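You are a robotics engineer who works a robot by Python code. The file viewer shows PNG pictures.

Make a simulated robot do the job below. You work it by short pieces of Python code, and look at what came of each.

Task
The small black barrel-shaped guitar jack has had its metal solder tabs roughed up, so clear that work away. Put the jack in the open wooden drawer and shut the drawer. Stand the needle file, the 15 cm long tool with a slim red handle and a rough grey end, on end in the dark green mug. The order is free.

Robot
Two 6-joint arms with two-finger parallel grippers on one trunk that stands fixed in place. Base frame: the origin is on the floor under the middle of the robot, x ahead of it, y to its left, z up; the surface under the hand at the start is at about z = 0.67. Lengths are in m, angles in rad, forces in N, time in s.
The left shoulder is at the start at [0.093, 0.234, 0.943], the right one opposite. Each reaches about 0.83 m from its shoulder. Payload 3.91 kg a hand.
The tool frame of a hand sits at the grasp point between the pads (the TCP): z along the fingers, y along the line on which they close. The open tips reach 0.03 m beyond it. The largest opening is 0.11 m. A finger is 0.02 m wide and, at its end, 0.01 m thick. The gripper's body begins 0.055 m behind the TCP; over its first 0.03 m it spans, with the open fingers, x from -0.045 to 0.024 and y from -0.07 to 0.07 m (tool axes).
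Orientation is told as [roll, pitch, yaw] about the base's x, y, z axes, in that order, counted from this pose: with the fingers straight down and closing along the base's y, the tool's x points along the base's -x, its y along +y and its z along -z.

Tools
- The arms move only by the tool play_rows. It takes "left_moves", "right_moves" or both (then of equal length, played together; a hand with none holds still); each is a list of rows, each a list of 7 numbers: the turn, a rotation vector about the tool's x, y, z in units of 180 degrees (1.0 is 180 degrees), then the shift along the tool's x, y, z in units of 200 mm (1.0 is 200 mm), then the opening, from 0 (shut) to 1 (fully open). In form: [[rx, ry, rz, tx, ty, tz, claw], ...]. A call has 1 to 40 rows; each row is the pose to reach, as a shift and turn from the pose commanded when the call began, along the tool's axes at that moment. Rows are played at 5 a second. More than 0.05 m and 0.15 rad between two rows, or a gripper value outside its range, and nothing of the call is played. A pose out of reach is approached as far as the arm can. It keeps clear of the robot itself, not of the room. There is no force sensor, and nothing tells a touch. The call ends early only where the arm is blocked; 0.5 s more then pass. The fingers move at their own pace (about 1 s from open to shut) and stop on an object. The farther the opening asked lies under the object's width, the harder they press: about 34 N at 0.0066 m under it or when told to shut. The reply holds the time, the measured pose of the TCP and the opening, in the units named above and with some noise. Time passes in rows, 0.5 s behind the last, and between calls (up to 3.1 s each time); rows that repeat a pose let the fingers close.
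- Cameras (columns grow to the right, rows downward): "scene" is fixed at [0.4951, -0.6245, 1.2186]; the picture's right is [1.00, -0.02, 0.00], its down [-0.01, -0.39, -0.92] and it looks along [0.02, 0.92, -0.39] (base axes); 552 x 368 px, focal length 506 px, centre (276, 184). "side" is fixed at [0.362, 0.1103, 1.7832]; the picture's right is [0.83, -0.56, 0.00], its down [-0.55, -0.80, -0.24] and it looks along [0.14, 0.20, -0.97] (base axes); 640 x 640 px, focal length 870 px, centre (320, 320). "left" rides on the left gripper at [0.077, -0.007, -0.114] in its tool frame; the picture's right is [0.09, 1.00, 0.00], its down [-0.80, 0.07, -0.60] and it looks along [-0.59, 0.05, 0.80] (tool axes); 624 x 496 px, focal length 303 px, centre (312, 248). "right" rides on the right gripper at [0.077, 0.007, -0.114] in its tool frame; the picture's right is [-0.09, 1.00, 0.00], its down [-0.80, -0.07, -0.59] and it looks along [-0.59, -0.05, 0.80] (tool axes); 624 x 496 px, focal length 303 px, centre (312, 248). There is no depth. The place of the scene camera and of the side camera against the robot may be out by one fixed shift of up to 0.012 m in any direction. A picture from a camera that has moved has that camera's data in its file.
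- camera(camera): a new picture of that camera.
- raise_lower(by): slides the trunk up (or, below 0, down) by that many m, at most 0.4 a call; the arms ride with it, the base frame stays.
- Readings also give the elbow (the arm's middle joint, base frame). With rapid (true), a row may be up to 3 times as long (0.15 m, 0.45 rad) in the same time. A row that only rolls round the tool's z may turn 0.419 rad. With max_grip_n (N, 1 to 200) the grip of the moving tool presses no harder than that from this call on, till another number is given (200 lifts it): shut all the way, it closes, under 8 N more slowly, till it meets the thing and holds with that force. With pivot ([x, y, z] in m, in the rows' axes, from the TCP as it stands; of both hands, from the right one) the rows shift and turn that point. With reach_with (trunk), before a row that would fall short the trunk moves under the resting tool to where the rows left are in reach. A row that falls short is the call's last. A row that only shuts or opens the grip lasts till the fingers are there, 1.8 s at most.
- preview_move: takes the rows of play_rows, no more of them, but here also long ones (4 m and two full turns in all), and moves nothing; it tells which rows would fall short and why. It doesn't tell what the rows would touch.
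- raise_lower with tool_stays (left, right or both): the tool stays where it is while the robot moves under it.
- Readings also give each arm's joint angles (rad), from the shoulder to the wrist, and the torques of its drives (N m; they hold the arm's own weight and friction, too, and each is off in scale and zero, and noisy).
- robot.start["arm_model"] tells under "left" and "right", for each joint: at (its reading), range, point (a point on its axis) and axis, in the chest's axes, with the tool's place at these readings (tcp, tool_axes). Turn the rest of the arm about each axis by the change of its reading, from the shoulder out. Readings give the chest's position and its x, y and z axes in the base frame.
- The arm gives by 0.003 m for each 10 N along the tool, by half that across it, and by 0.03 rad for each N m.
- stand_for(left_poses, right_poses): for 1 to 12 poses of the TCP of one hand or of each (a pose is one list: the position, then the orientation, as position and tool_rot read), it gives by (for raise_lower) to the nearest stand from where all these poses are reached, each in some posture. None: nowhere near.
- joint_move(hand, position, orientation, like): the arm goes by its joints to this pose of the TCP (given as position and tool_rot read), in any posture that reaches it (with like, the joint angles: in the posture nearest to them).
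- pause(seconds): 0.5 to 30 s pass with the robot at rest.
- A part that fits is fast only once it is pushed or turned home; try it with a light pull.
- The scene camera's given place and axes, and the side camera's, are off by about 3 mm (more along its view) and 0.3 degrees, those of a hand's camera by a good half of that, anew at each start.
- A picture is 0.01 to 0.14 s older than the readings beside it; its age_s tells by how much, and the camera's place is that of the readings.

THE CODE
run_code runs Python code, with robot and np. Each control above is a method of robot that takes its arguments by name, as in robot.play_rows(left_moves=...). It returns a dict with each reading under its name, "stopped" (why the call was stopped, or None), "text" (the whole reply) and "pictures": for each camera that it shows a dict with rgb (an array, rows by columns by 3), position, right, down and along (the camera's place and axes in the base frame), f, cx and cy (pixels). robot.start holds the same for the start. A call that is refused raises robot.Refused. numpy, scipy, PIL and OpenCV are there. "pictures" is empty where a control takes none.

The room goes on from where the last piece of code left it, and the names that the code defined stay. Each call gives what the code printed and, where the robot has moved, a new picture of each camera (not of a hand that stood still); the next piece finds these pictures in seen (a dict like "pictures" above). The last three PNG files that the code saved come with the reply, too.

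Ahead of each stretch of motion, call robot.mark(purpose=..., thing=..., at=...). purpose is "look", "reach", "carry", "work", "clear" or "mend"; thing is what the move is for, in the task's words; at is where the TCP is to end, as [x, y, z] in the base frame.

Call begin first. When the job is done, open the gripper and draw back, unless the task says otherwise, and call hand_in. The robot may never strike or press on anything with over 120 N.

Request:
begin()

```text
The code runs in /workdir/runs/start0.
t: 0.0
left_position: [0.2411, 0.3617, 1.0107]
left_tool_rot: [0.0, 0.002, 0.0]
left_opening: 0.1101
left_joint angles: [0.841, 2.032, 0.0, 2.231, -0.668, 1.916, -2.295]
left_joint torques: [2.38, 8.38, 0.08, -4.4, 0.01, 0.02, -0.04]
left_elbow: [0.0527, 0.5473, 1.0898]
right_position: [0.5895, 0.1187, 0.9956]
right_tool_rot: [-0.001, 0.002, -0.002]
right_opening: 0.1101
right_joint angles: [2.047, -0.199, 0.0, 0.161, 0.478, -2.009, 0.656]
right_joint torques: [23.83, 8.77, 0.51, 3.64, 0.03, 0.16, -0.21]
right_elbow: [0.3659, -0.0413, 1.0816]
trunk travel left (down, up): [-0.432, 0.508]
chest position: [0.0029, 0.0015, 0.9371]
chest axes: [[1.0, 0.0004, -0.0033], [-0.0004, 1.0, -0.0027], [0.0033, 0.0027, 1.0]]
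at 0 s; pictures: scene, right, left, side
```

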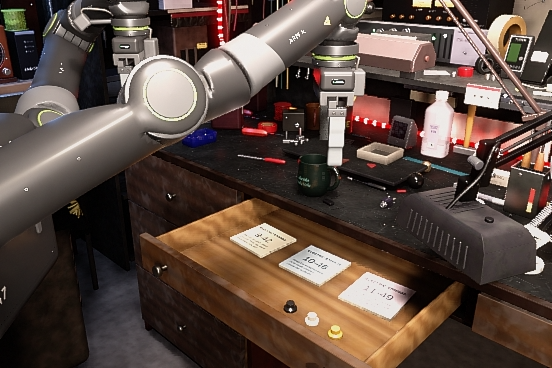

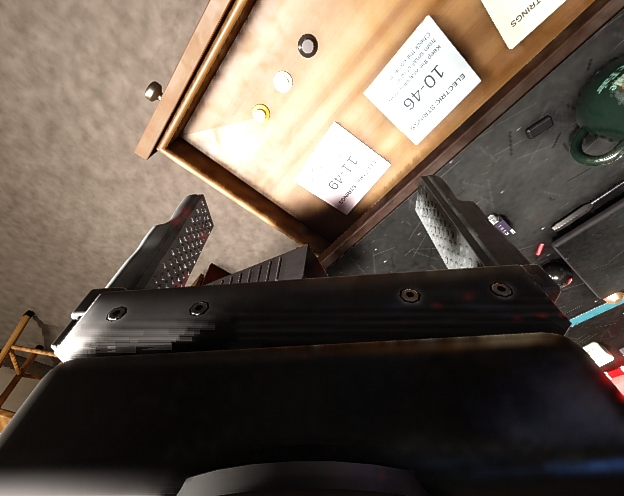

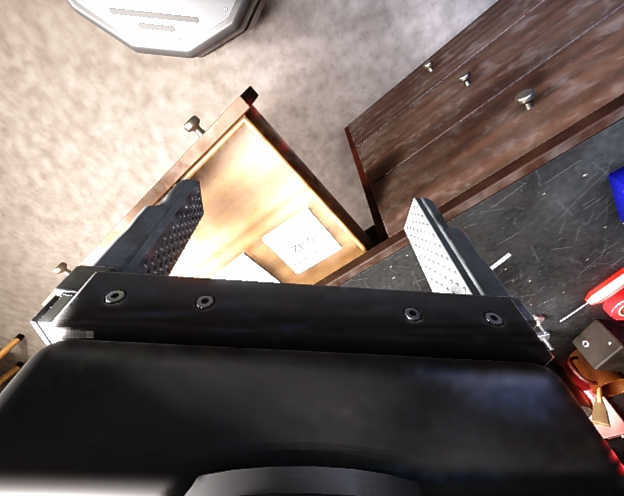

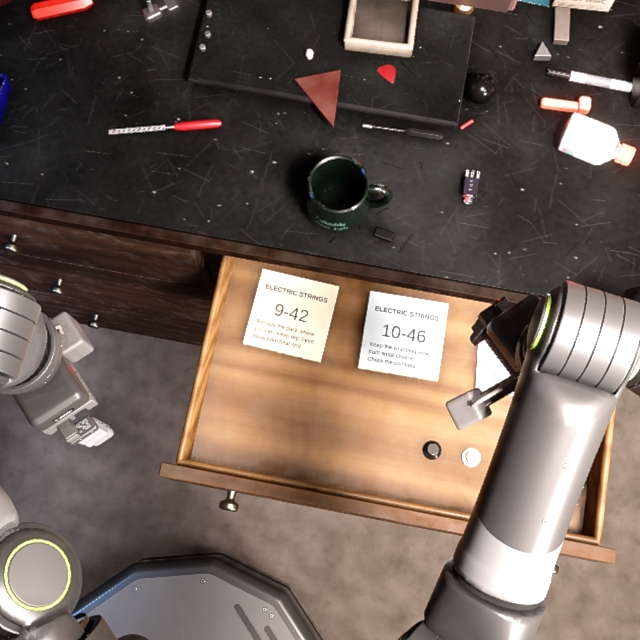

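```python
from PIL import Image
import json
P=robot.start['pictures']
print(robot.start.keys())
print(robot.start['arm_model'])
for k,v in P.items():
    print(k,{a:b for a,b in v.items() if a!='rgb'})
def crop(p,box,s,name):
    im=Image.fromarray(np.asarray(p['rgb']).astype(np.uint8)).crop(box)
    im=im.resize((im.width*s,im.height*s),Image.BICUBIC); im.save(name)
crop(P['side'],(280,90,540,270),4,'a.png')
crop(P['scene'],(220,110,450,250),5,'b.png')
crop(P['right'],(440,40,624,330),4,'c.png')
```

```text
dict_keys(['stopped', 'text', 't', 'left_position', 'left_tool_rot', 'left_opening', 'left_joint angles', 'left_joint torques', 'left_elbow', 'right_position', 'right_tool_rot', 'right_opening', 'right_joint angles', 'right_joint torques', 'right_elbow', 'trunk travel left (down, up)', 'chest position', 'chest axes', 'pictures', 'arm_model'])
{'left': {'at': [0.84055, 2.03156, 0.0, 2.23105, -0.66829, 1.91672, -2.29511], 'range': [[-1.15192, 2.96706], [-0.40143, 2.56563], [0.0, 0.0], [0.03491, 2.51327], [-2.86234, 2.86234], [-2.00713, 2.00713], [-3.00197, 3.00197]], 'point': [[0.0769, 0.1625, 0.0009], [0.0897, 0.231, 0.0067], [0.0732, 0.3268, 0.0465], [0.0481, 0.5465, 0.1538], [0.1114, 0.493, 0.2002], [0.2339, 0.3537, 0.267], [0.2342, 0.354, 0.212]], 'axis': [[0.0008, -0.9682, -0.25], [0.6647, -0.1863, 0.7236], [0.0, 0.0, 0.0], [0.7304, 0.3656, -0.5769], [-0.6213, 0.7065, -0.339], [0.7491, 0.6625, 0.0077], [-0.0057, -0.0052, 1.0]], 'slides': [False, False, False, False, False, False, False], 'tcp': [0.235, 0.3547, 0.077], 'tool_axes': [[-1.0, 0.0002, -0.0057], [0.0002, 1.0, 0.0052], [0.0057, 0.0052, -1.0]]}, 'right': {'at': [2.0471, -0.19984, 0.0, 0.15987, 0.47752, -2.008, 0.65572], 'range': [[-1.15192, 2.96706], [-0.40143, 2.56563], [0.0, 0.0], [0.03491, 2.51327], [-2.86234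, 2.86234], [-2.00713, 2.00713], [-3.00197, 3.00197]], 'point': [[0.0769, -0.1675, 0.0], [0.0922, -0.2313, 0.0243], [0.1761, -0.1765, 0.0555], [0.3627, -0.0441, 0.1453], [0.4408, 0.0044, 0.1692], [0.5819, 0.113, 0.2539], [0.5822, 0.1132, 0.1989]], 'axis': [[-0.0008, -0.9696, 0.2448], [0.4614, -0.2175, -0.8601], [0.0, 0.0, 0.0], [0.385, -0.8243, 0.415], [0.7157, 0.5506, 0.4297], [0.6098, -0.7926, 0.0], [0.0055, 0.0042, -1.0]], 'slides': [False, False, False, False, False, False, False], 'tcp': [0.5829, 0.1138, 0.0639], 'tool_axes': [[-1.0, 0.0, -0.0055], [-0.0001, 1.0, 0.0042], [0.0055, 0.0042, -1.0]]}}
scene {'position': array([ 0.4951, -0.6245,  1.2186]), 'right': array([ 0.9997, -0.0228,  0.    ]), 'down': array([-0.0088, -0.3864, -0.9223]), 'along': array([ 0.021 ,  0.922 , -0.3865]), 'f': 505.5, 'cx': 276.0, 'cy': 184.0, 'age_s': 0.104}
right {'position': array([0.5115, 0.1265, 1.1108]), 'right': array([ 8.720e-02,  9.962e-01, -2.000e-04]), 'down': array([ 0.802 , -0.07  ,  0.5932]), 'along': array([ 0.5909, -0.0519, -0.8051]), 'f': 303.1, 'cx': 312.0, 'cy': 248.0, 'age_s': 0.127}
left {'position': array([0.1647, 0.3539, 1.1239]), 'right': array([-8.830e-02,  9.961e-01,  8.000e-04]), 'down': array([0.8014, 0.0706, 0.594 ]), 'along': array([ 0.5915,  0.0531, -0.8045]), 'f': 303.1, 'cx': 312.0, 'cy': 248.0, 'age_s': 0.13}
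side {'position': array([0.362 , 0.1103, 1.7832]), 'right': array([ 0.8252, -0.5649,  0.    ]), 'down': array([-0.5481, -0.8007, -0.2421]), 'along': array([ 0.1367,  0.1998, -0.9703]), 'f': 869.7, 'cx': 320.0, 'cy': 320.0, 'age_s': 0.133}
at 0 s; pictures: a.png, b.png, c.png
```

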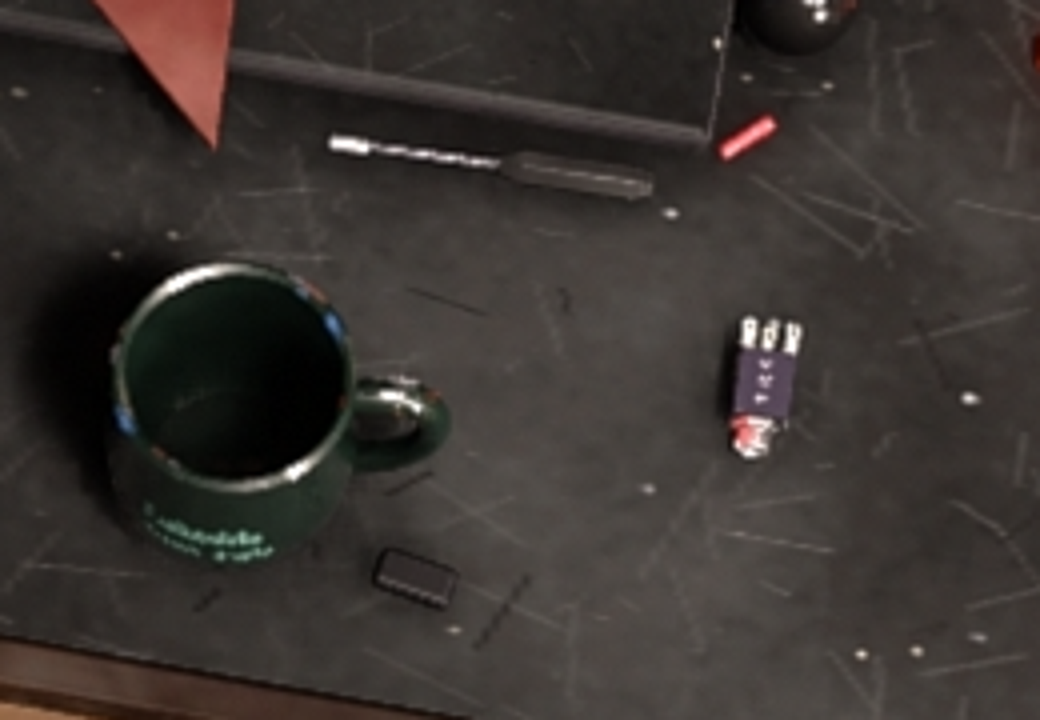

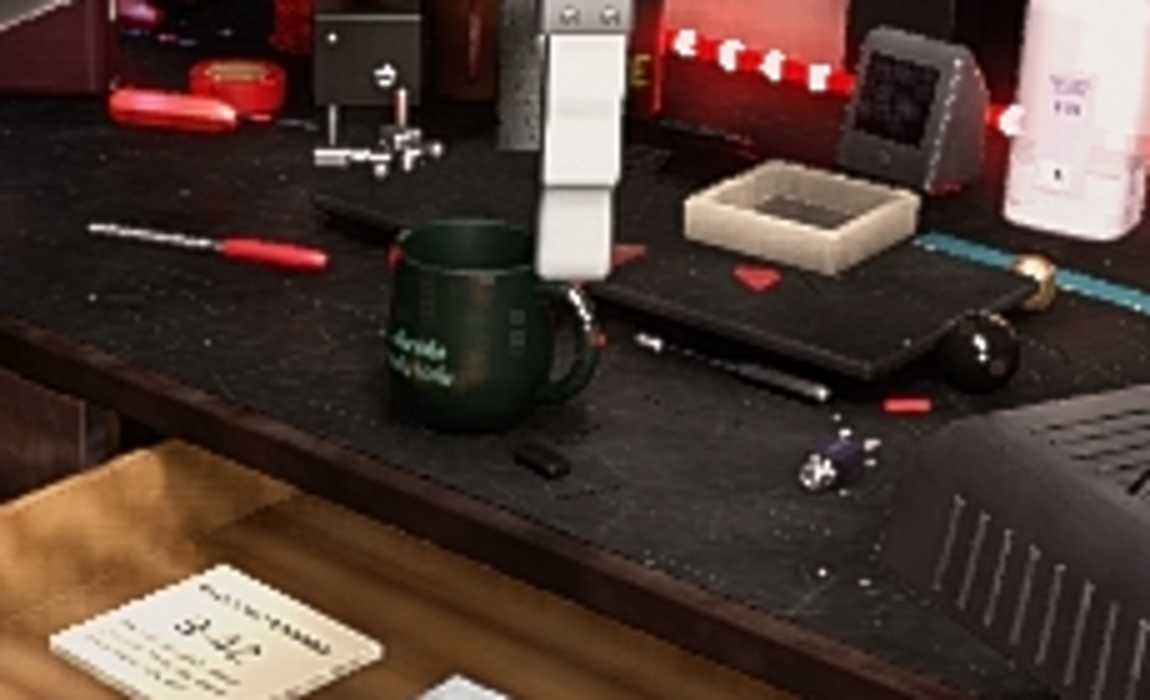

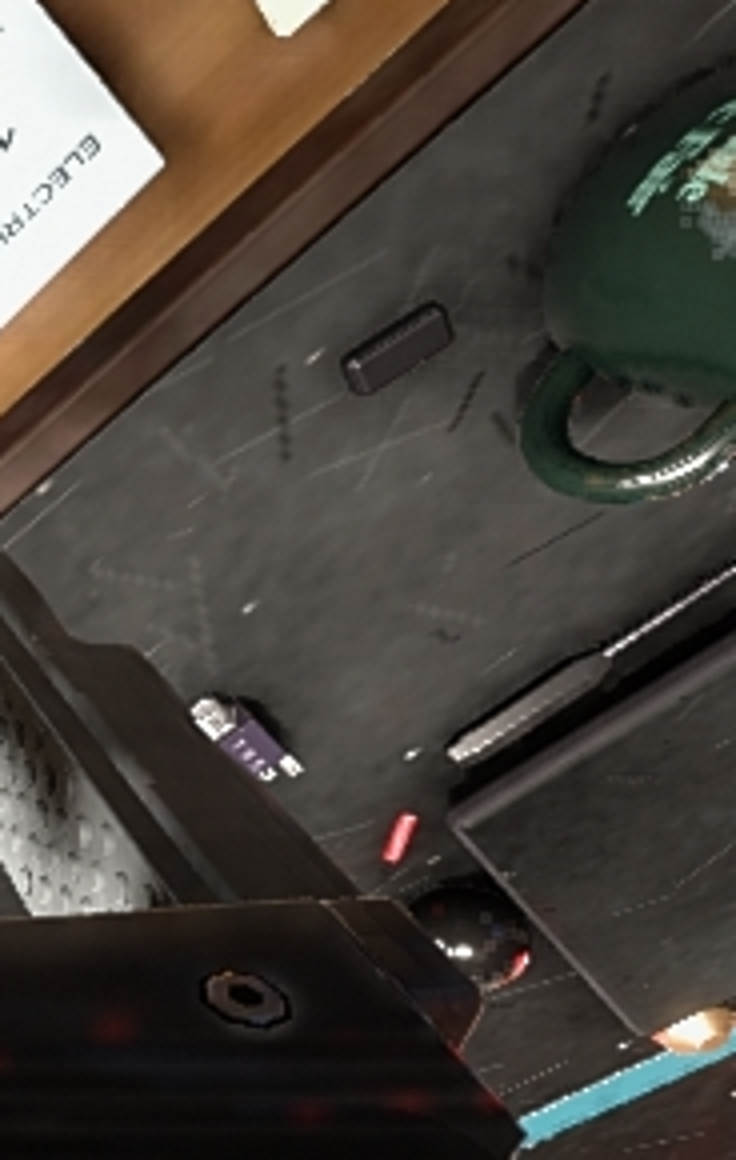

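```python
crop(P['side'],(445,155,495,220),14,'a.png')
crop(P['scene'],(365,180,410,220),18,'b.png')
crop(P['right'],(475,200,530,250),16,'c.png')
def ray(p,u,v):
    d=np.array(p['along'])+np.array(p['right'])*(u-p['cx'])/p['f']+np.array(p['down'])*(v-p['cy'])/p['f']
    return np.array(p['position']),d/np.linalg.norm(d)
def onz(p,u,v,z):
    o,d=ray(p,u,v); return o+d*(z-o[2])/d[2]
def tri(*obs):
    A=np.zeros((3,3));b=np.zeros(3);rs=[]
    for p,u,v in obs:
        o,d=ray(p,u,v);M=np.eye(3)-np.outer(d,d);A+=M;b+=M@o;rs.append((o,M))
    x=np.linalg.solve(A,b)
    return x.round(4),[round(float(np.linalg.norm(M@(x-o))),4) for o,M in rs]
def proj(p,X):
    d=np.array(X)-p['position'];z=d@p['along']
    return (p['cx']+p['f']*(d@p['right'])/z,p['cy']+p['f']*(d@p['down'])/z)
S,C,R,L=P['side'],P['scene'],P['right'],P['left']
print('jack nose',tri((S,467.5,200),(C,383.6,204.4),(R,493,219)))
print('blk',tri((S,384,234.5),(C,328.5,202),(R,539.5,127)))
print('red bit',tri((S,467,124.3),(C,401.5,191),(R,540,249.3)))
print('file handle end',tri((S,221,123),(C,285.5,162)))
print('file tip',tri((S,108,132),(C,238,155.7),(L,511,255)))
print('file tip',tri((S,108,132),(C,238,155.7)))
print('knob black',tri((S,432,450),(C,290,304),(R,308,44)))
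print('knob white',tri((S,471,457),(C,312,316),(R,283,80)))
print('drawer knob L',tri((S,229,505),(C,157,270),(L,191,124)))
```

```text
jack nose (array([0.7445, 0.3466, 0.7618]), [0.0029, 0.002, 0.0045])
blk (array([0.63  , 0.3683, 0.7596]), [0.0041, 0.0016, 0.0056])
red bit (array([0.8068, 0.432 , 0.7559]), [0.0042, 0.0004, 0.0045])
file handle end (array([0.5478, 0.6061, 0.7644]), [0.0, 0.0])
file tip (array([0.4216, 0.6826, 0.7559]), [0.0012, 0.0007, 0.001])
file tip (array([0.4217, 0.6815, 0.7561]), [0.0007, 0.0007])
knob black (array([0.5351, 0.119 , 0.6766]), [0.0039, 0.0018, 0.0057])
knob white (array([0.5706, 0.0841, 0.6762]), [0.004, 0.0022, 0.0062])
drawer knob L (array([0.2887, 0.203 , 0.6966]), [0.0033, 0.0008, 0.0025])
at 0 s; pictures: a.png, b.png, c.png
```

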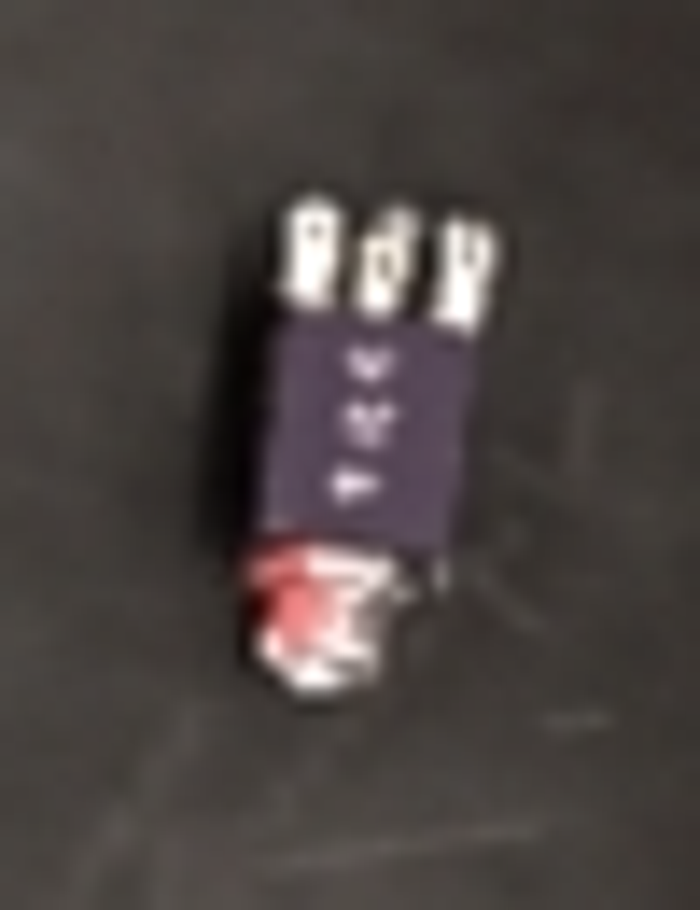

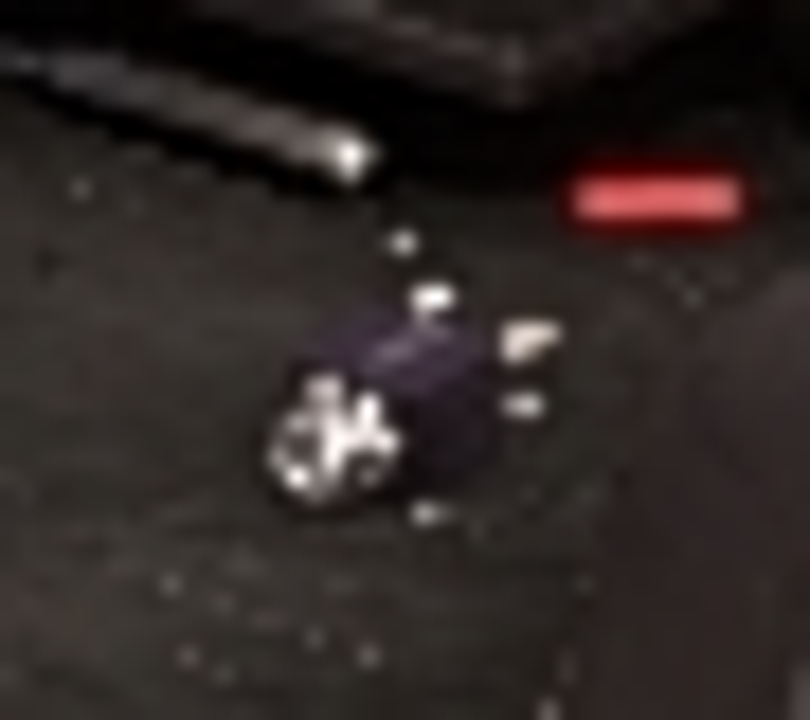

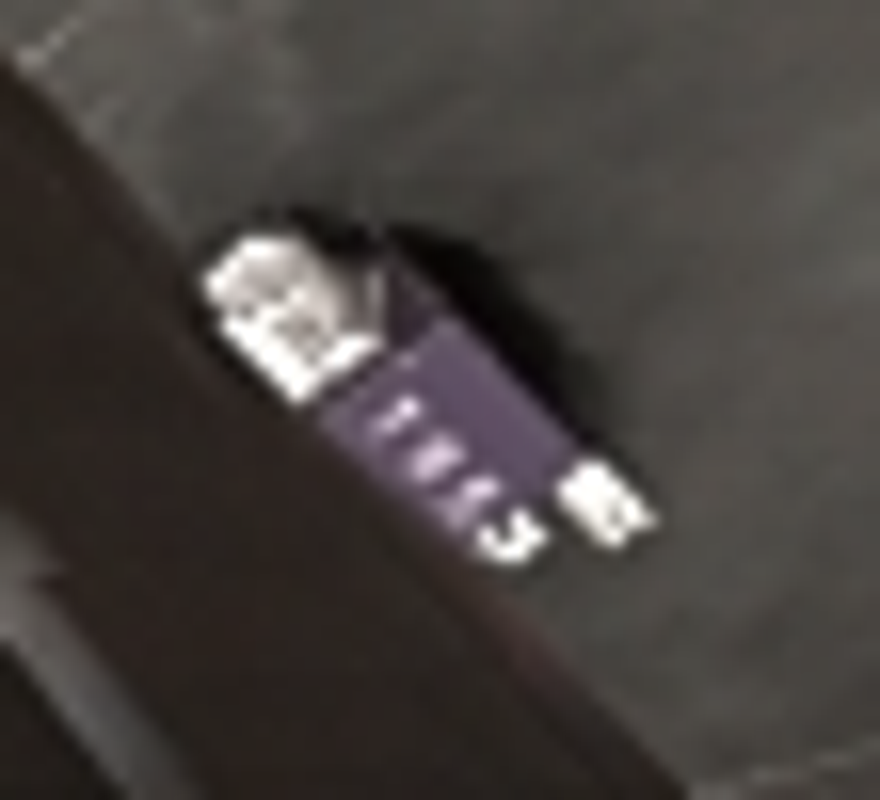

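```python
crop(P['side'],(0,0,640,320),2,'a.png')
crop(P['scene'],(0,0,552,368),3,'b.png')
crop(P['side'],(0,250,640,640),2,'c.png')
```

```text
at 0 s; pictures: a.png, b.png, c.png
```

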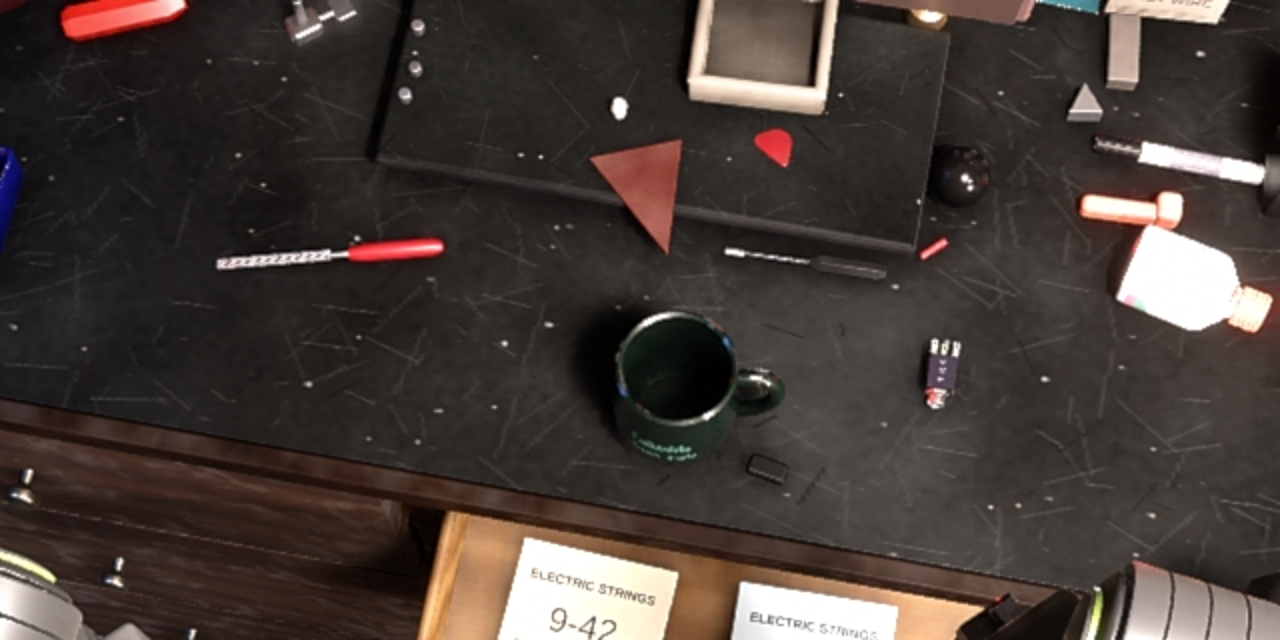

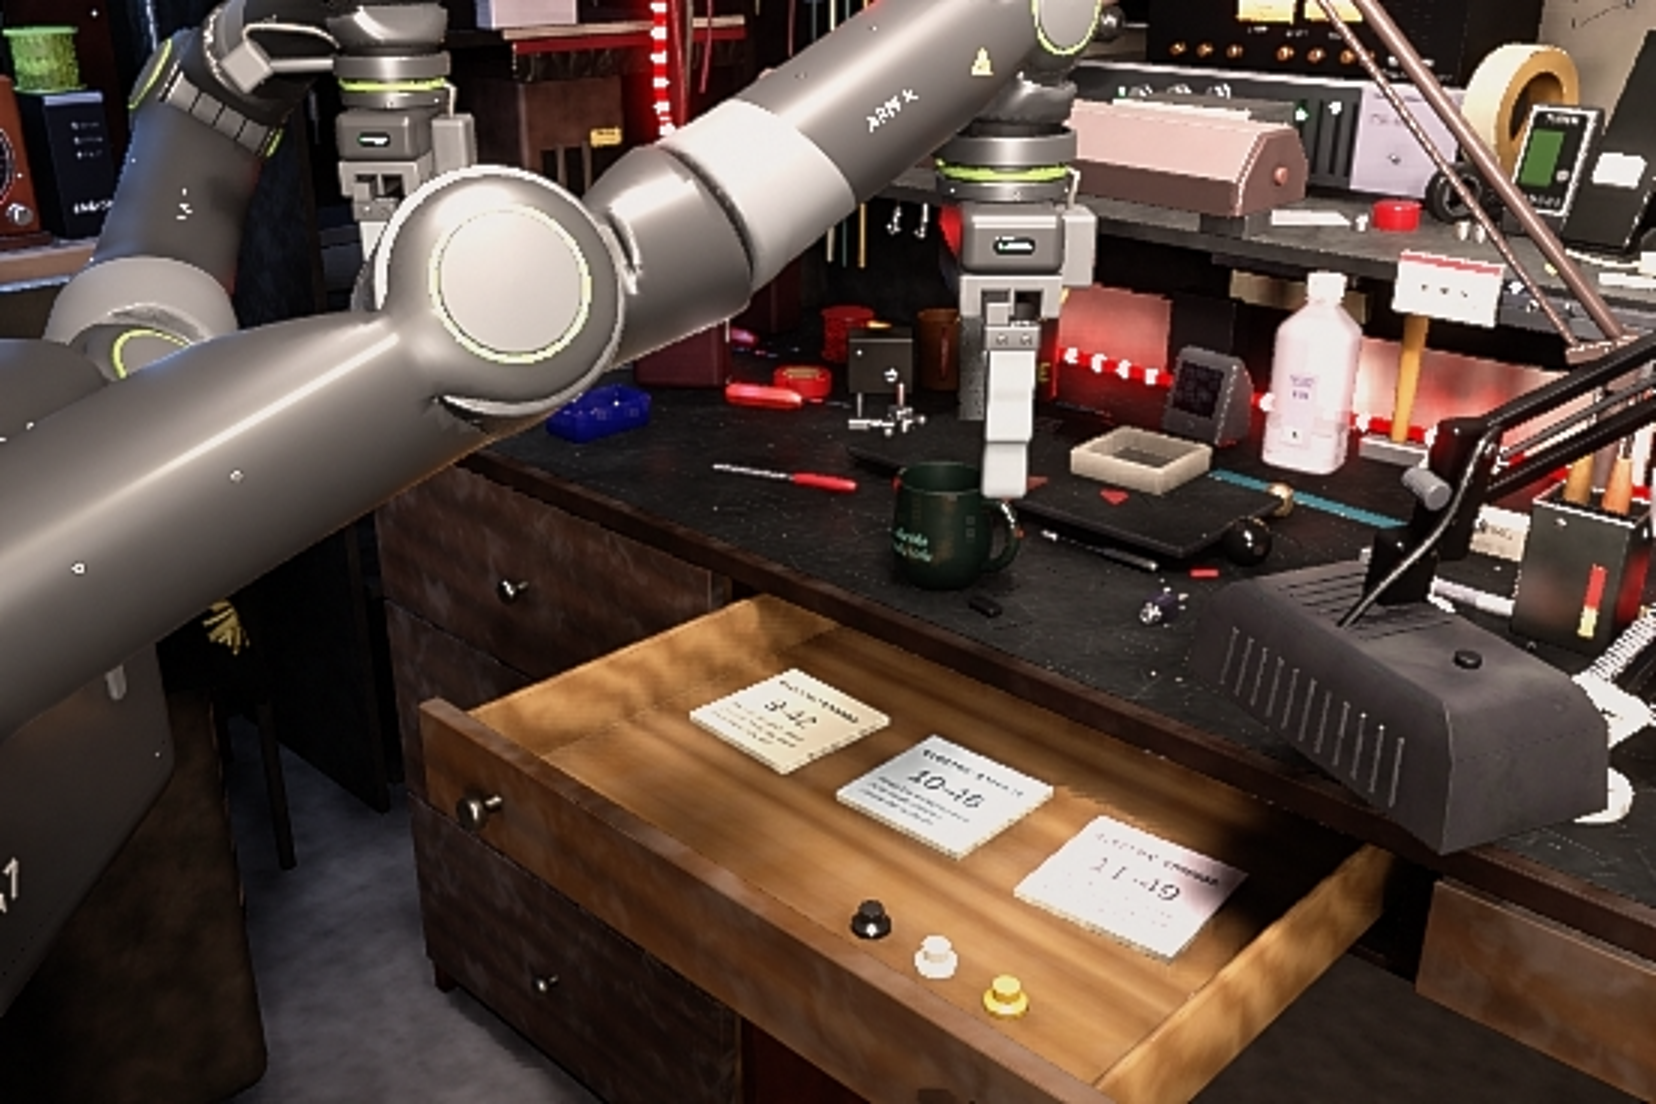

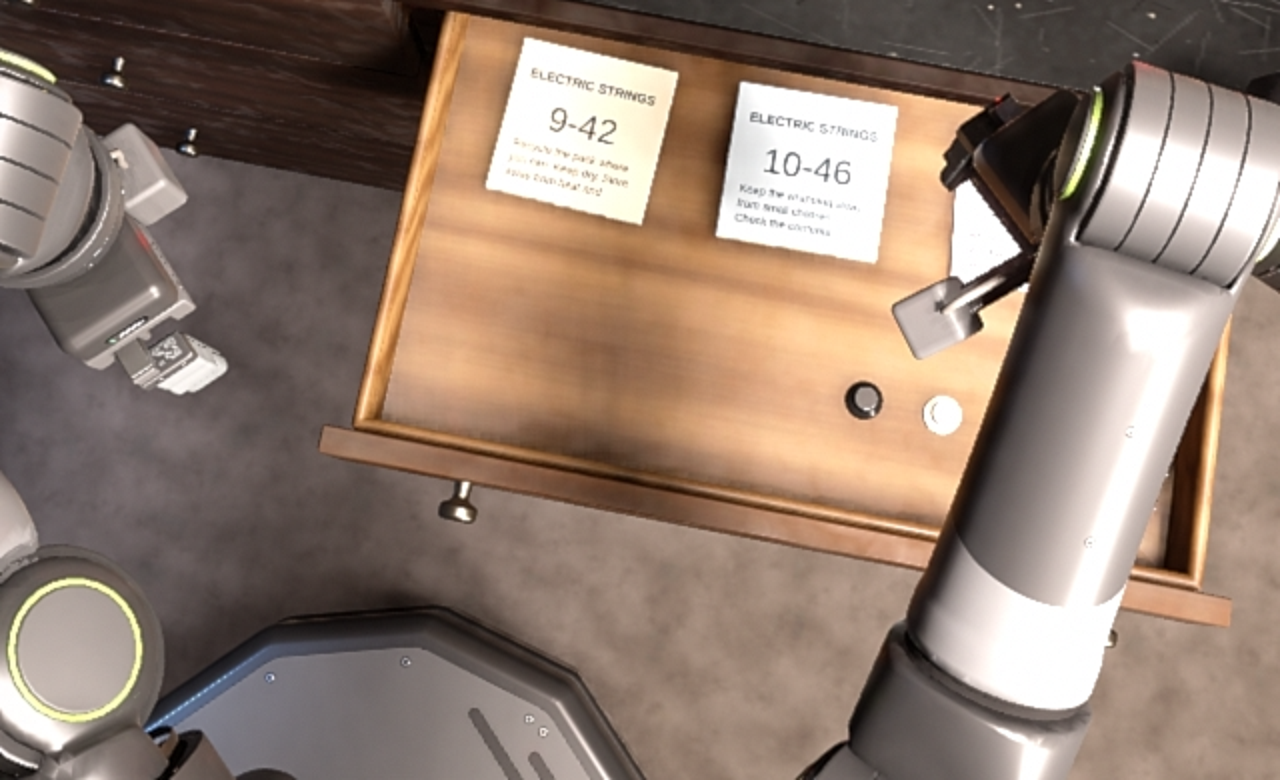

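```python
crop(P['right'],(120,0,624,300),3,'a.png')
crop(P['left'],(160,70,624,360),3,'b.png')
crop(P['scene'],(130,180,480,368),4,'c.png')
```

```text
at 0 s; pictures: a.png, b.png, c.png
```

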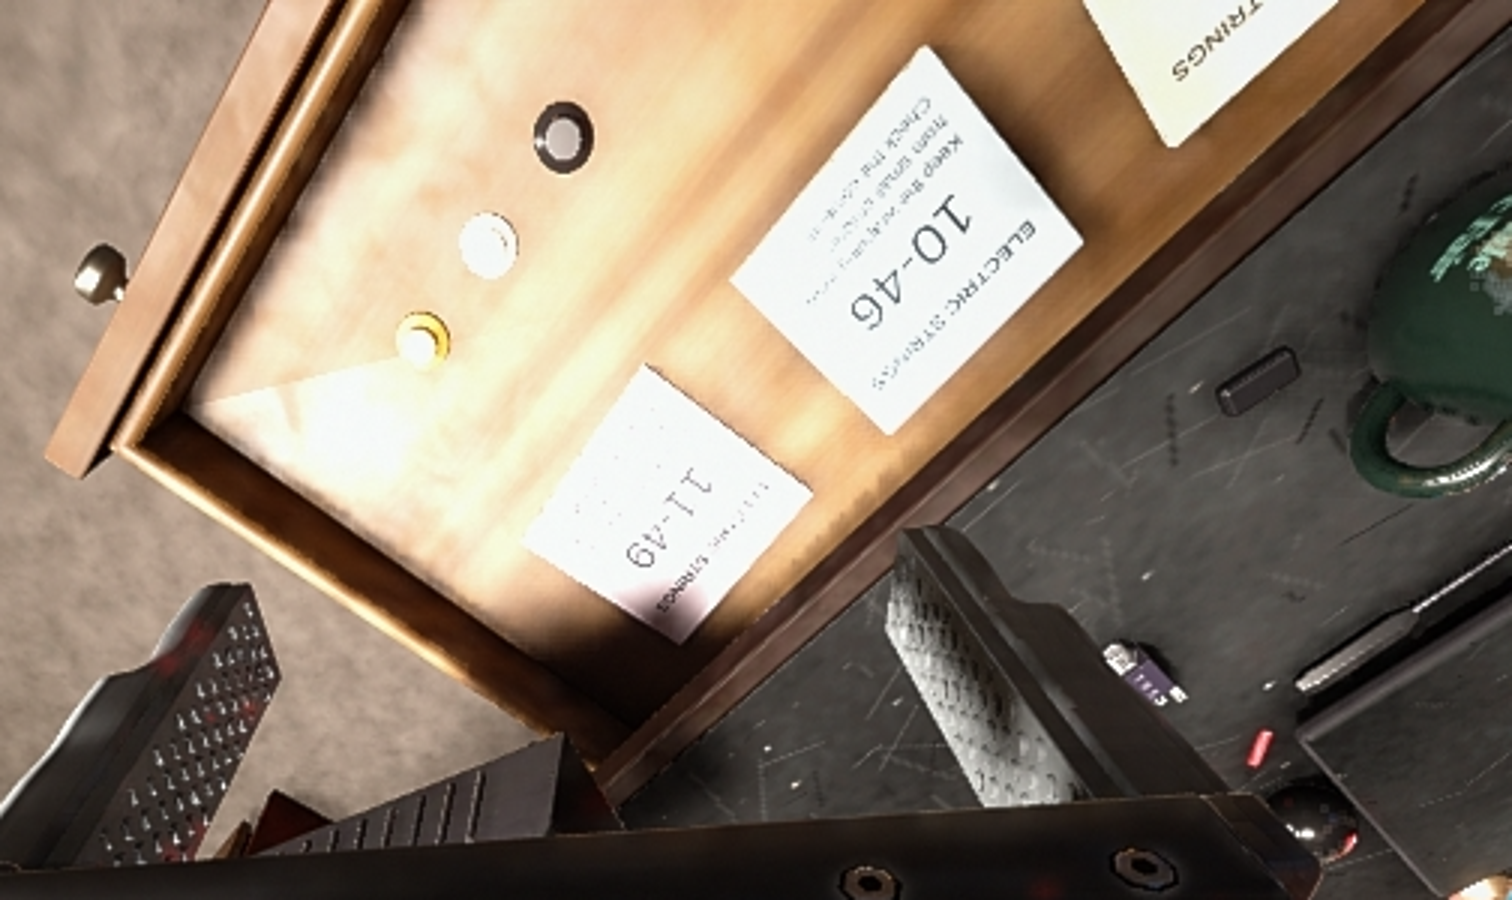

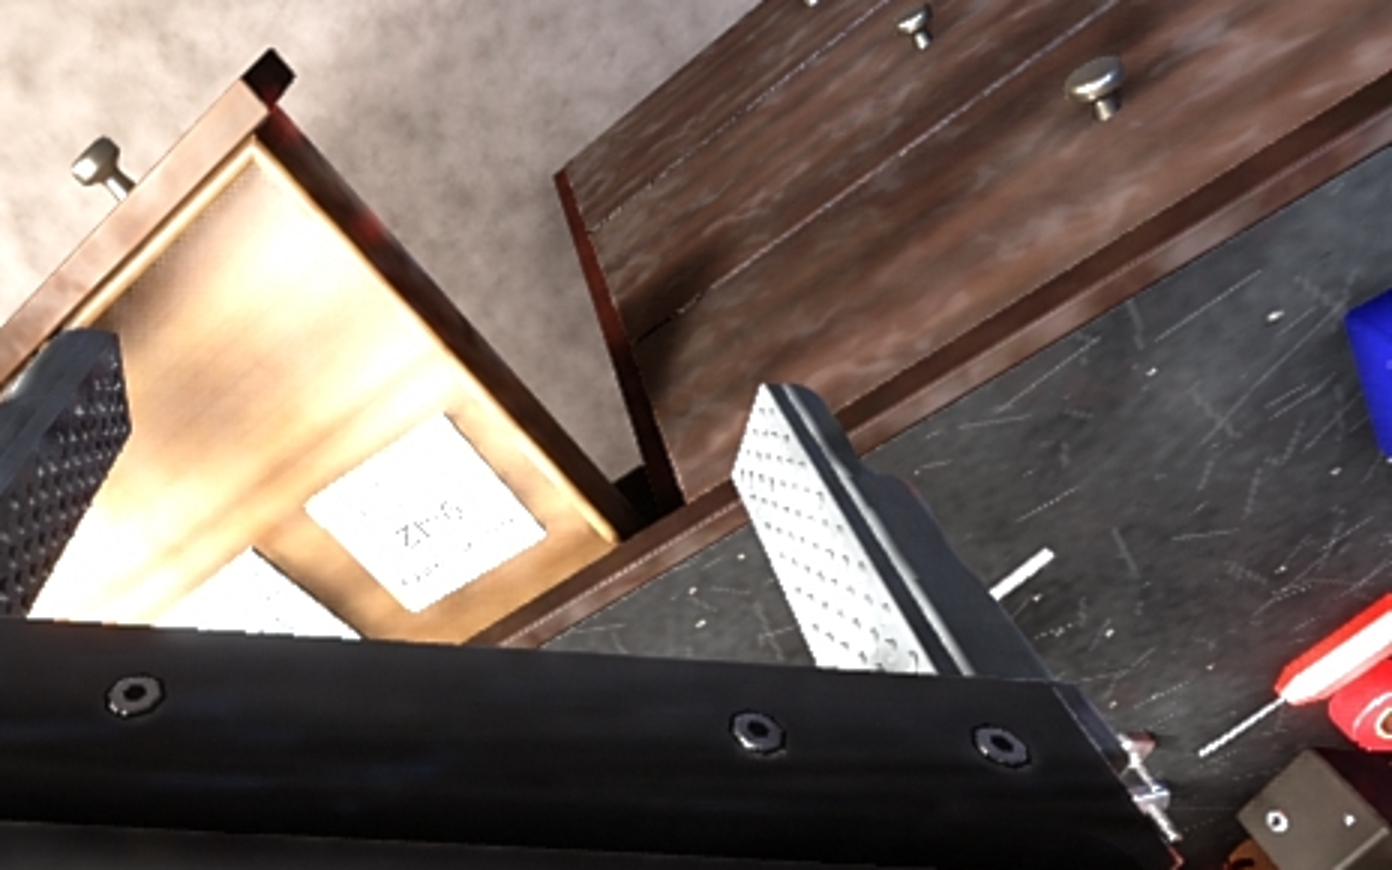

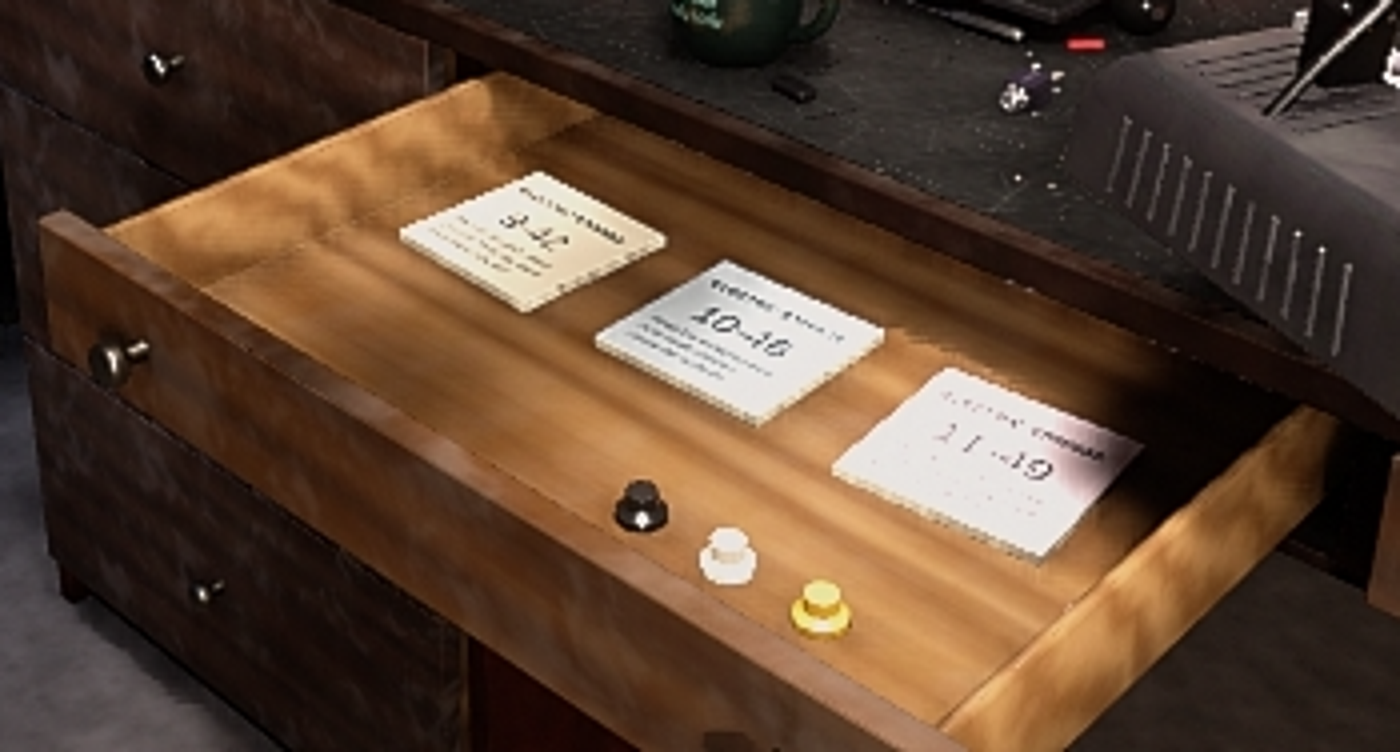

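```python
from scipy.optimize import least_squares
from scipy.spatial.transform import Rotation as Rot
cams={'S':S,'C':C,'R':R,'L':L}
obs={
'aBL':dict(S=(262.5,268.5),C=(265.25,222.75),L=(342.3,248.3)),
'aBR':dict(S=(339.5,285.5),C=(296.75,239.5),L=(298,274.3),R=(510.7,49.7)),
'aFR':dict(S=(321,362.5),C=(261.5,255.75),L=(261.3,238)),
'aFL':dict(S=(243,344.5),C=(230,238.25),L=(307.7,207.7)),
'bBL':dict(S=(370,291),C=(311.75,245),R=(481.3,81)),
'bBR':dict(S=(449,302.5),C=(351.5,262.5),R=(416.7,145.3)),
'bFR':dict(S=(438.5,381.5),C=(319.25,284.25),R=(363.3,93.3)),
'bFL':dict(S=(358,369),C=(279,264.5),R=(428.3,14.7),L=(243.7,252.7)),
'cBL':dict(C=(366.25,271.75),R=(391,164.3)),
'cBR':dict(C=(416.5,291.25),R=(346.7,215)),
'cFR':dict(C=(390.25,318.75),R=(294.3,180.3)),
'cFL':dict(C=(338,296.75),R=(335,121.3)),
'kb':dict(S=(433,449),C=(290.5,301.75),R=(307.7,46)),
'dLF':dict(S=(159.5,475),C=(140,234.25),L=(240.3,96)),
'dLB':dict(S=(162,462.5),C=(146.5,232.5),L=(250.3,106.3)),
'dRF':dict(S=(615,563.5),R=(135,153)),
'dRB':dict(S=(616,549),R=(146.7,159.3)),
'knL':dict(S=(228.5,506),C=(157,270.5),L=(191.7,124)),
'ftip':dict(S=(108.7,132.3),C=(237.8,155.6),L=(510,254.3)),
'cab':dict(S=(10.5,246.5),C=(170,196.3),L=(525,96.7)),
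'red':dict(S=(467,124.3),C=(401.5,191.1),R=(540,249.4)),
'blk':dict(S=(384,234.3),C=(328.4,202),R=(539.5,127)),
}
def adj(c,v):
    Rm=Rot.from_rotvec(v[3:6]).as_matrix(); c2=dict(c)
    c2['position']=np.array(c['position'])+v[:3]
    for k in('right','down','along'): c2[k]=Rm@np.array(c[k])
    return c2
def BA(cams,obs):
    ck=list(cams);pk=list(obs)
    X0=np.array([tri(*[(cams[c],*uv) for c,uv in obs[k].items()])[0] for k in pk])
    def unpack(x):
        sh=x[:3];cs={}
        for i,c in enumerate(ck):
            v=x[3+6*i:9+6*i].copy()
            if c in 'SC': v[:3]+=sh
            cs[c]=adj(cams[c],v)
        return cs,x[3+6*len(ck):].reshape(-1,3)
    def res(x):
        cs,X=unpack(x);r=list(x[:3]/0.006)
        for i,c in enumerate(ck):
            v=x[3+6*i:9+6*i]
            r+=list(v[:3]/(0.003 if c in 'SC' else 0.0015))+list(v[3:]/(0.004 if c in 'SC' else 0.003))
        for k,Xk in zip(pk,X):
            for c,uv in obs[k].items(): r+=list((np.array(proj(cs[c],Xk))-uv)/0.5)
        return np.array(r)
    s=least_squares(res,np.r_[np.zeros(3+6*len(ck)),X0.ravel()],loss='soft_l1')
    cs,X=unpack(s.x)
    print('shift',s.x[:3].round(4),'rms',np.sqrt(np.mean(s.fun**2)))
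    for i,c in enumerate(ck): print(c,s.x[3+6*i:9+6*i].round(4))
    return cs,dict(zip(pk,X))
cs,X=BA(cams,obs)
for k in X: print(k,X[k].round(4))
S2,C2,R2,L2=cs['S'],cs['C'],cs['R'],cs['L']
```

```text
shift [-0.0053  0.0033 -0.0008] rms 0.5166597111170897
S [-0.0009  0.0008 -0.0018 -0.0029  0.0007  0.0012]
C [-0.0001 -0.      0.0014  0.0015 -0.0045  0.0031]
R [ 0.0008 -0.0003 -0.0004 -0.0001 -0.0001 -0.0005]
L [-0.0005  0.0001  0.0005  0.0019  0.0018 -0.002 ]
aBL [0.4869 0.439  0.6785]
aBR [0.5576 0.3621 0.6762]
aFR [0.4793 0.2913 0.6762]
aFL [0.4094 0.3684 0.6764]
bBL [0.5876 0.3337 0.6777]
bBR [0.6631 0.2624 0.677 ]
bFR [0.5895 0.1857 0.677 ]
bFL [0.5147 0.2582 0.6759]
cBL [0.6873 0.2276 0.6774]
cBR [0.768  0.1609 0.677 ]
cFR [0.7009 0.0824 0.6758]
cFL [0.6206 0.1481 0.6751]
kb [0.5319 0.1196 0.6855]
dLF [0.2378 0.2777 0.7359]
dLB [0.2481 0.2887 0.7342]
dRF [ 0.6213 -0.1062  0.7337]
dRB [ 0.6309 -0.0937  0.7362]
knL [0.2837 0.2041 0.6987]
ftip [0.4147 0.6754 0.7636]
cab [0.2216 0.6709 0.6425]
red [0.798  0.4276 0.7632]
blk [0.624  0.3661 0.765 ]
at 0 s; pictures: none, as the robot has not moved
```

```python
crop(P['side'],(95,105,235,150),10,'a.png')
crop(P['scene'],(230,140,350,205),12,'b.png')
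crop(P['scene'],(380,80,552,300),5,'c.png')
print('jack top corners z=.776')
for uv in [(445+280/14,155+315/14),(445+478/14,155+335/14),(445+445/14,155+555/14),(445+255/14,155+535/14)]:
    print(onz(S2,*uv,0.777).round(4))
print('jack TRS R', tri((S2,445+368/14,155+420/14),(R2,475+430/16,200+458/16),(C2,365+400/18,180+352/18)))
print('jack TRS R', tri((S2,445+368/14,155+420/14),(R2,475+430/16,200+458/16)))
print('jack T', tri((S2,445+352/14,155+487/14),(R2,475+395/16,200+415/16)))
print('tab L', tri((S2,445+315/14,155+250/14),(R2,475+603/16,200+502/16),(C2,365+432/18,180+298/18)))
print('top front-left corner', tri((S2,445+255/14,155+535/14),(R2,475+450/16,200+315/16)))
print('nose', tri((S2,445+318/14,155+665/14),(R2,475+255/16,200+270/16),(C2,365+305/18,180+460/18)))
print('file handle end',tri((S2,221.5,123),(C2,285.6,162)))
```

```text
jack top corners z=.776
[0.7469 0.3671 0.777 ]
[0.7603 0.3557 0.777 ]
[0.7454 0.3407 0.777 ]
[0.7327 0.3516 0.777 ]
jack TRS R (array([0.7482, 0.3551, 0.7753]), [0.0001, 0.0004, 0.0004])
jack TRS R (array([0.748 , 0.3549, 0.776 ]), [0.0002, 0.0002])
jack T (array([0.7428, 0.3503, 0.7769]), [0.0003, 0.0003])
tab L (array([0.7547, 0.371 , 0.7748]), [0.0006, 0.0001, 0.0006])
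top front-left corner (array([0.7325, 0.3512, 0.7782]), [0.0003, 0.0003])
nose (array([0.7339, 0.3409, 0.7677]), [0.0004, 0.0002, 0.0003])
file handle end (array([0.5397, 0.6026, 0.7698]), [0.0008, 0.0008])
at 0 s; pictures: a.png, b.png, c.png
```

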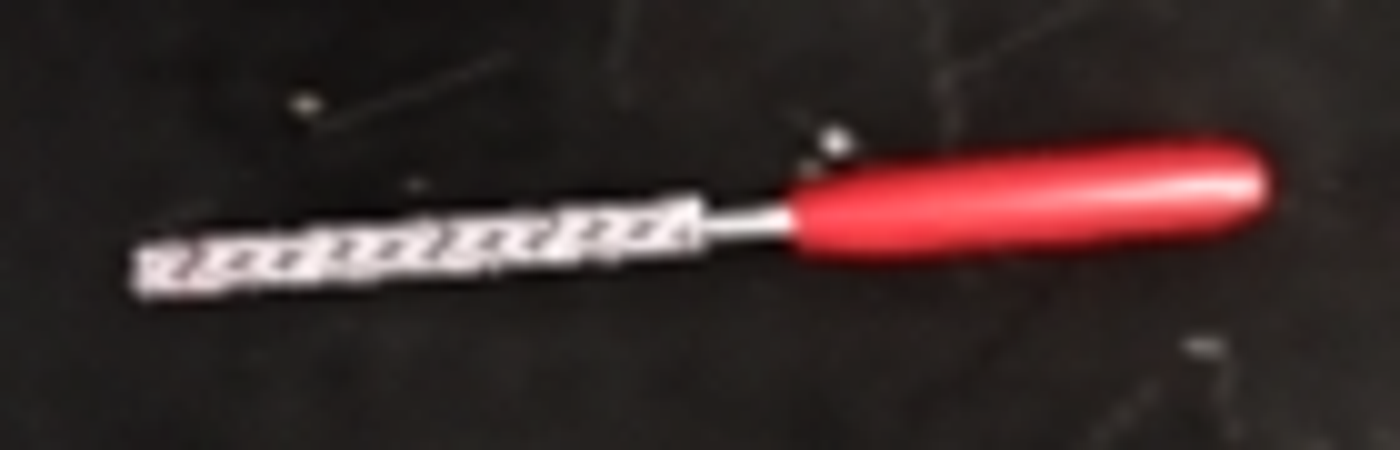

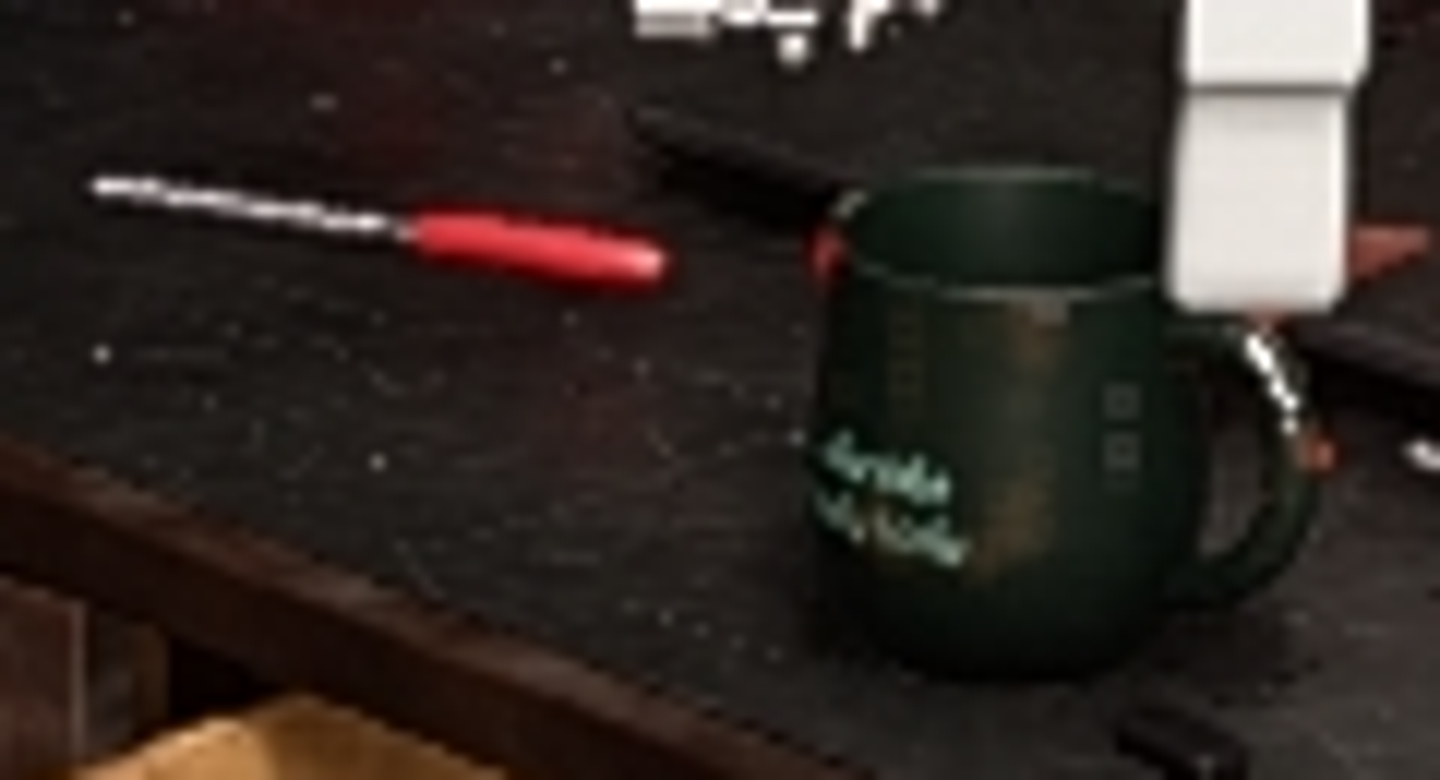

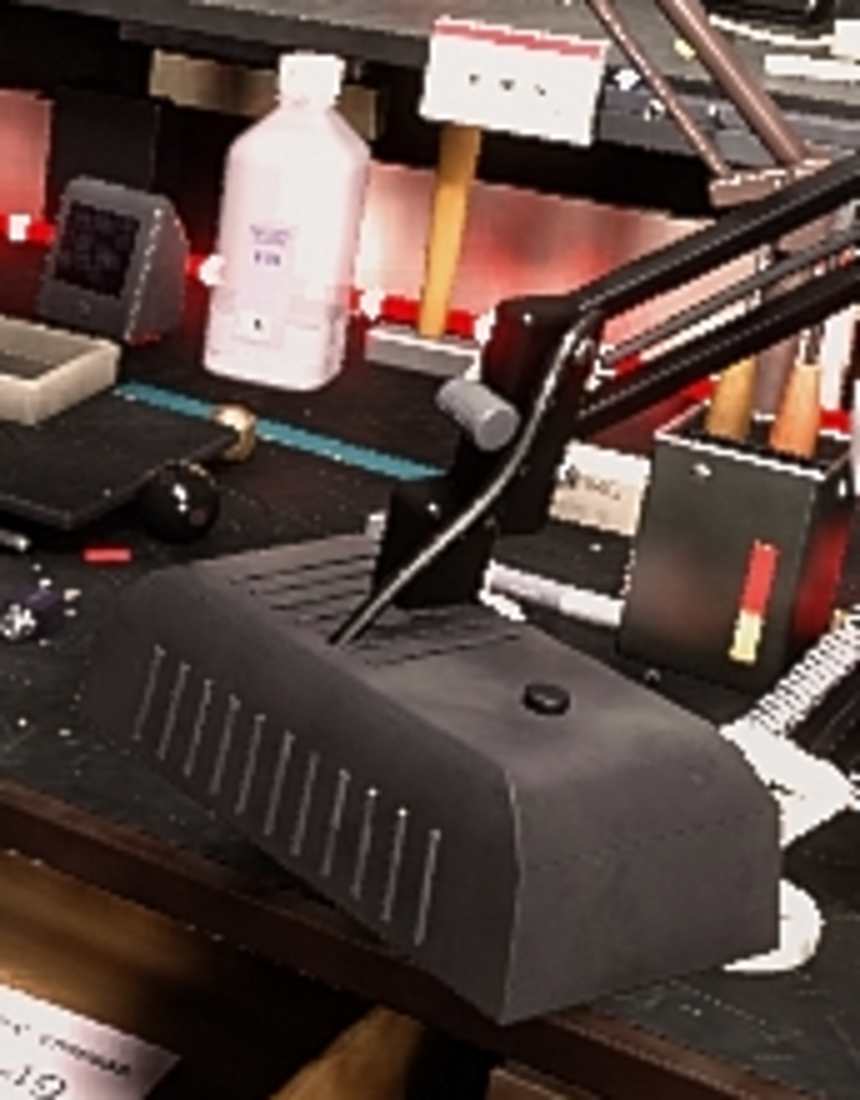

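```python
print('lamp corner',tri((C2,396,223.6),(R2,306.7,245)))
print('vent1',tri((C2,407.6,227.6),(R2,280.7,257.3)))
print('vent2',tri((C2,412.4,232),(R2,270,261)))
zl=tri((C2,396,223.6),(R2,306.7,245))[0][2]
print('lamp near corner',onz(C2,380+503/5,80+1022/5,zl),onz(C2,380+778/5,80+950/5,zl))
# mug rim
print('rim centre',tri((S2,280+233/4,90+376/4),(C2,230+1020/12,140+233/12)))
zr=tri((S2,280+233/4,90+376/4),(C2,230+1020/12,140+233/12))[0][2]
for uv in [(113,370),(355,380),(230,262),(240,492)]: print(onz(S2,280+uv[0]/4,90+uv[1]/4,zr).round(4))
print('file handle start',tri((S2,95+79.3,105+21.7),(C2,230+412/12,140+232/12)))
print('file handle end',tri((S2,95+127.2,105+18.4),(C2,230+670/12,140+264/12)))
print('file tip',tri((S2,95+13.3,105+27.2),(C2,230+90/12,140+185/12),(L2,510.3,254.2)))
for uv in [(0,200),(200,228),(400,258),(560,284)]: print('edge',onz(S2,*uv,0.76).round(4))
print('speck', tri((S2,280+648/4,90+488/4),(R2,440+249/4,40+607/4)))
print('speck', tri((S2,280+671/4,90+213/4),(R2,440+412/4,40+753/4),(C2,365+402/18,180+242/18)))
print('speck', tri((S2,280+454/4,90+630/4),(R2,440+314/4,40+357/4)))
print('plate corners',[onz(S2,*uv,0.775).round(3) for uv in [(188,79),(457,122)]])
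print('triangle', tri((S2,295.3,78.5),(C2,230+825/12,140+250/12)))
print('plate corner', tri((S2,456.5,123),(C2,220+875/5,110+372/5),(R2,440+453/4,40+825/4)))
```

```text
lamp corner (array([0.7001, 0.1038, 0.8471]), [0.0008, 0.0008])
vent1 (array([0.7099, 0.075 , 0.8543]), [0.0001, 0.0001])
vent2 (array([0.7143, 0.0625, 0.8533]), [0.0001, 0.0001])
lamp near corner [ 0.7680795  -0.07060549  0.8471    ] [ 0.85695463 -0.03720702  0.8471    ]
rim centre (array([0.5972, 0.4276, 0.8398]), [0.0009, 0.0009])
[0.5686 0.4487 0.8398]
[0.6248 0.4067 0.8398]
[0.6158 0.4575 0.8398]
[0.5777 0.3971 0.8398]
file handle start (array([0.4864, 0.6335, 0.7664]), [0.0008, 0.0008])
file handle end (array([0.5402, 0.6014, 0.7702]), [0.0009, 0.0009])
file tip (array([0.4139, 0.6756, 0.7634]), [0.0004, 0.0014, 0.001])
edge [0.255  0.6749 0.76  ]
edge [0.4417 0.5027 0.76  ]
edge [0.624  0.3311 0.76  ]
edge [0.7661 0.1938 0.76  ]
speck (array([0.7022, 0.3503, 0.7605]), [0.0001, 0.0001])
speck (array([0.7638, 0.4215, 0.7599]), [0.0004, 0.0002, 0.0005])
speck (array([0.6253, 0.3463, 0.7612]), [0.0003, 0.0003])
plate corners [array([0.536, 0.676, 0.775]), array([0.784, 0.434, 0.775])]
triangle (array([0.6074, 0.5846, 0.791 ]), [0.036, 0.036])
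plate corner (array([0.7823, 0.4318, 0.7775]), [0.0006, 0.0004, 0.0005])
at 0 s; pictures: none, as the robot has not moved
```

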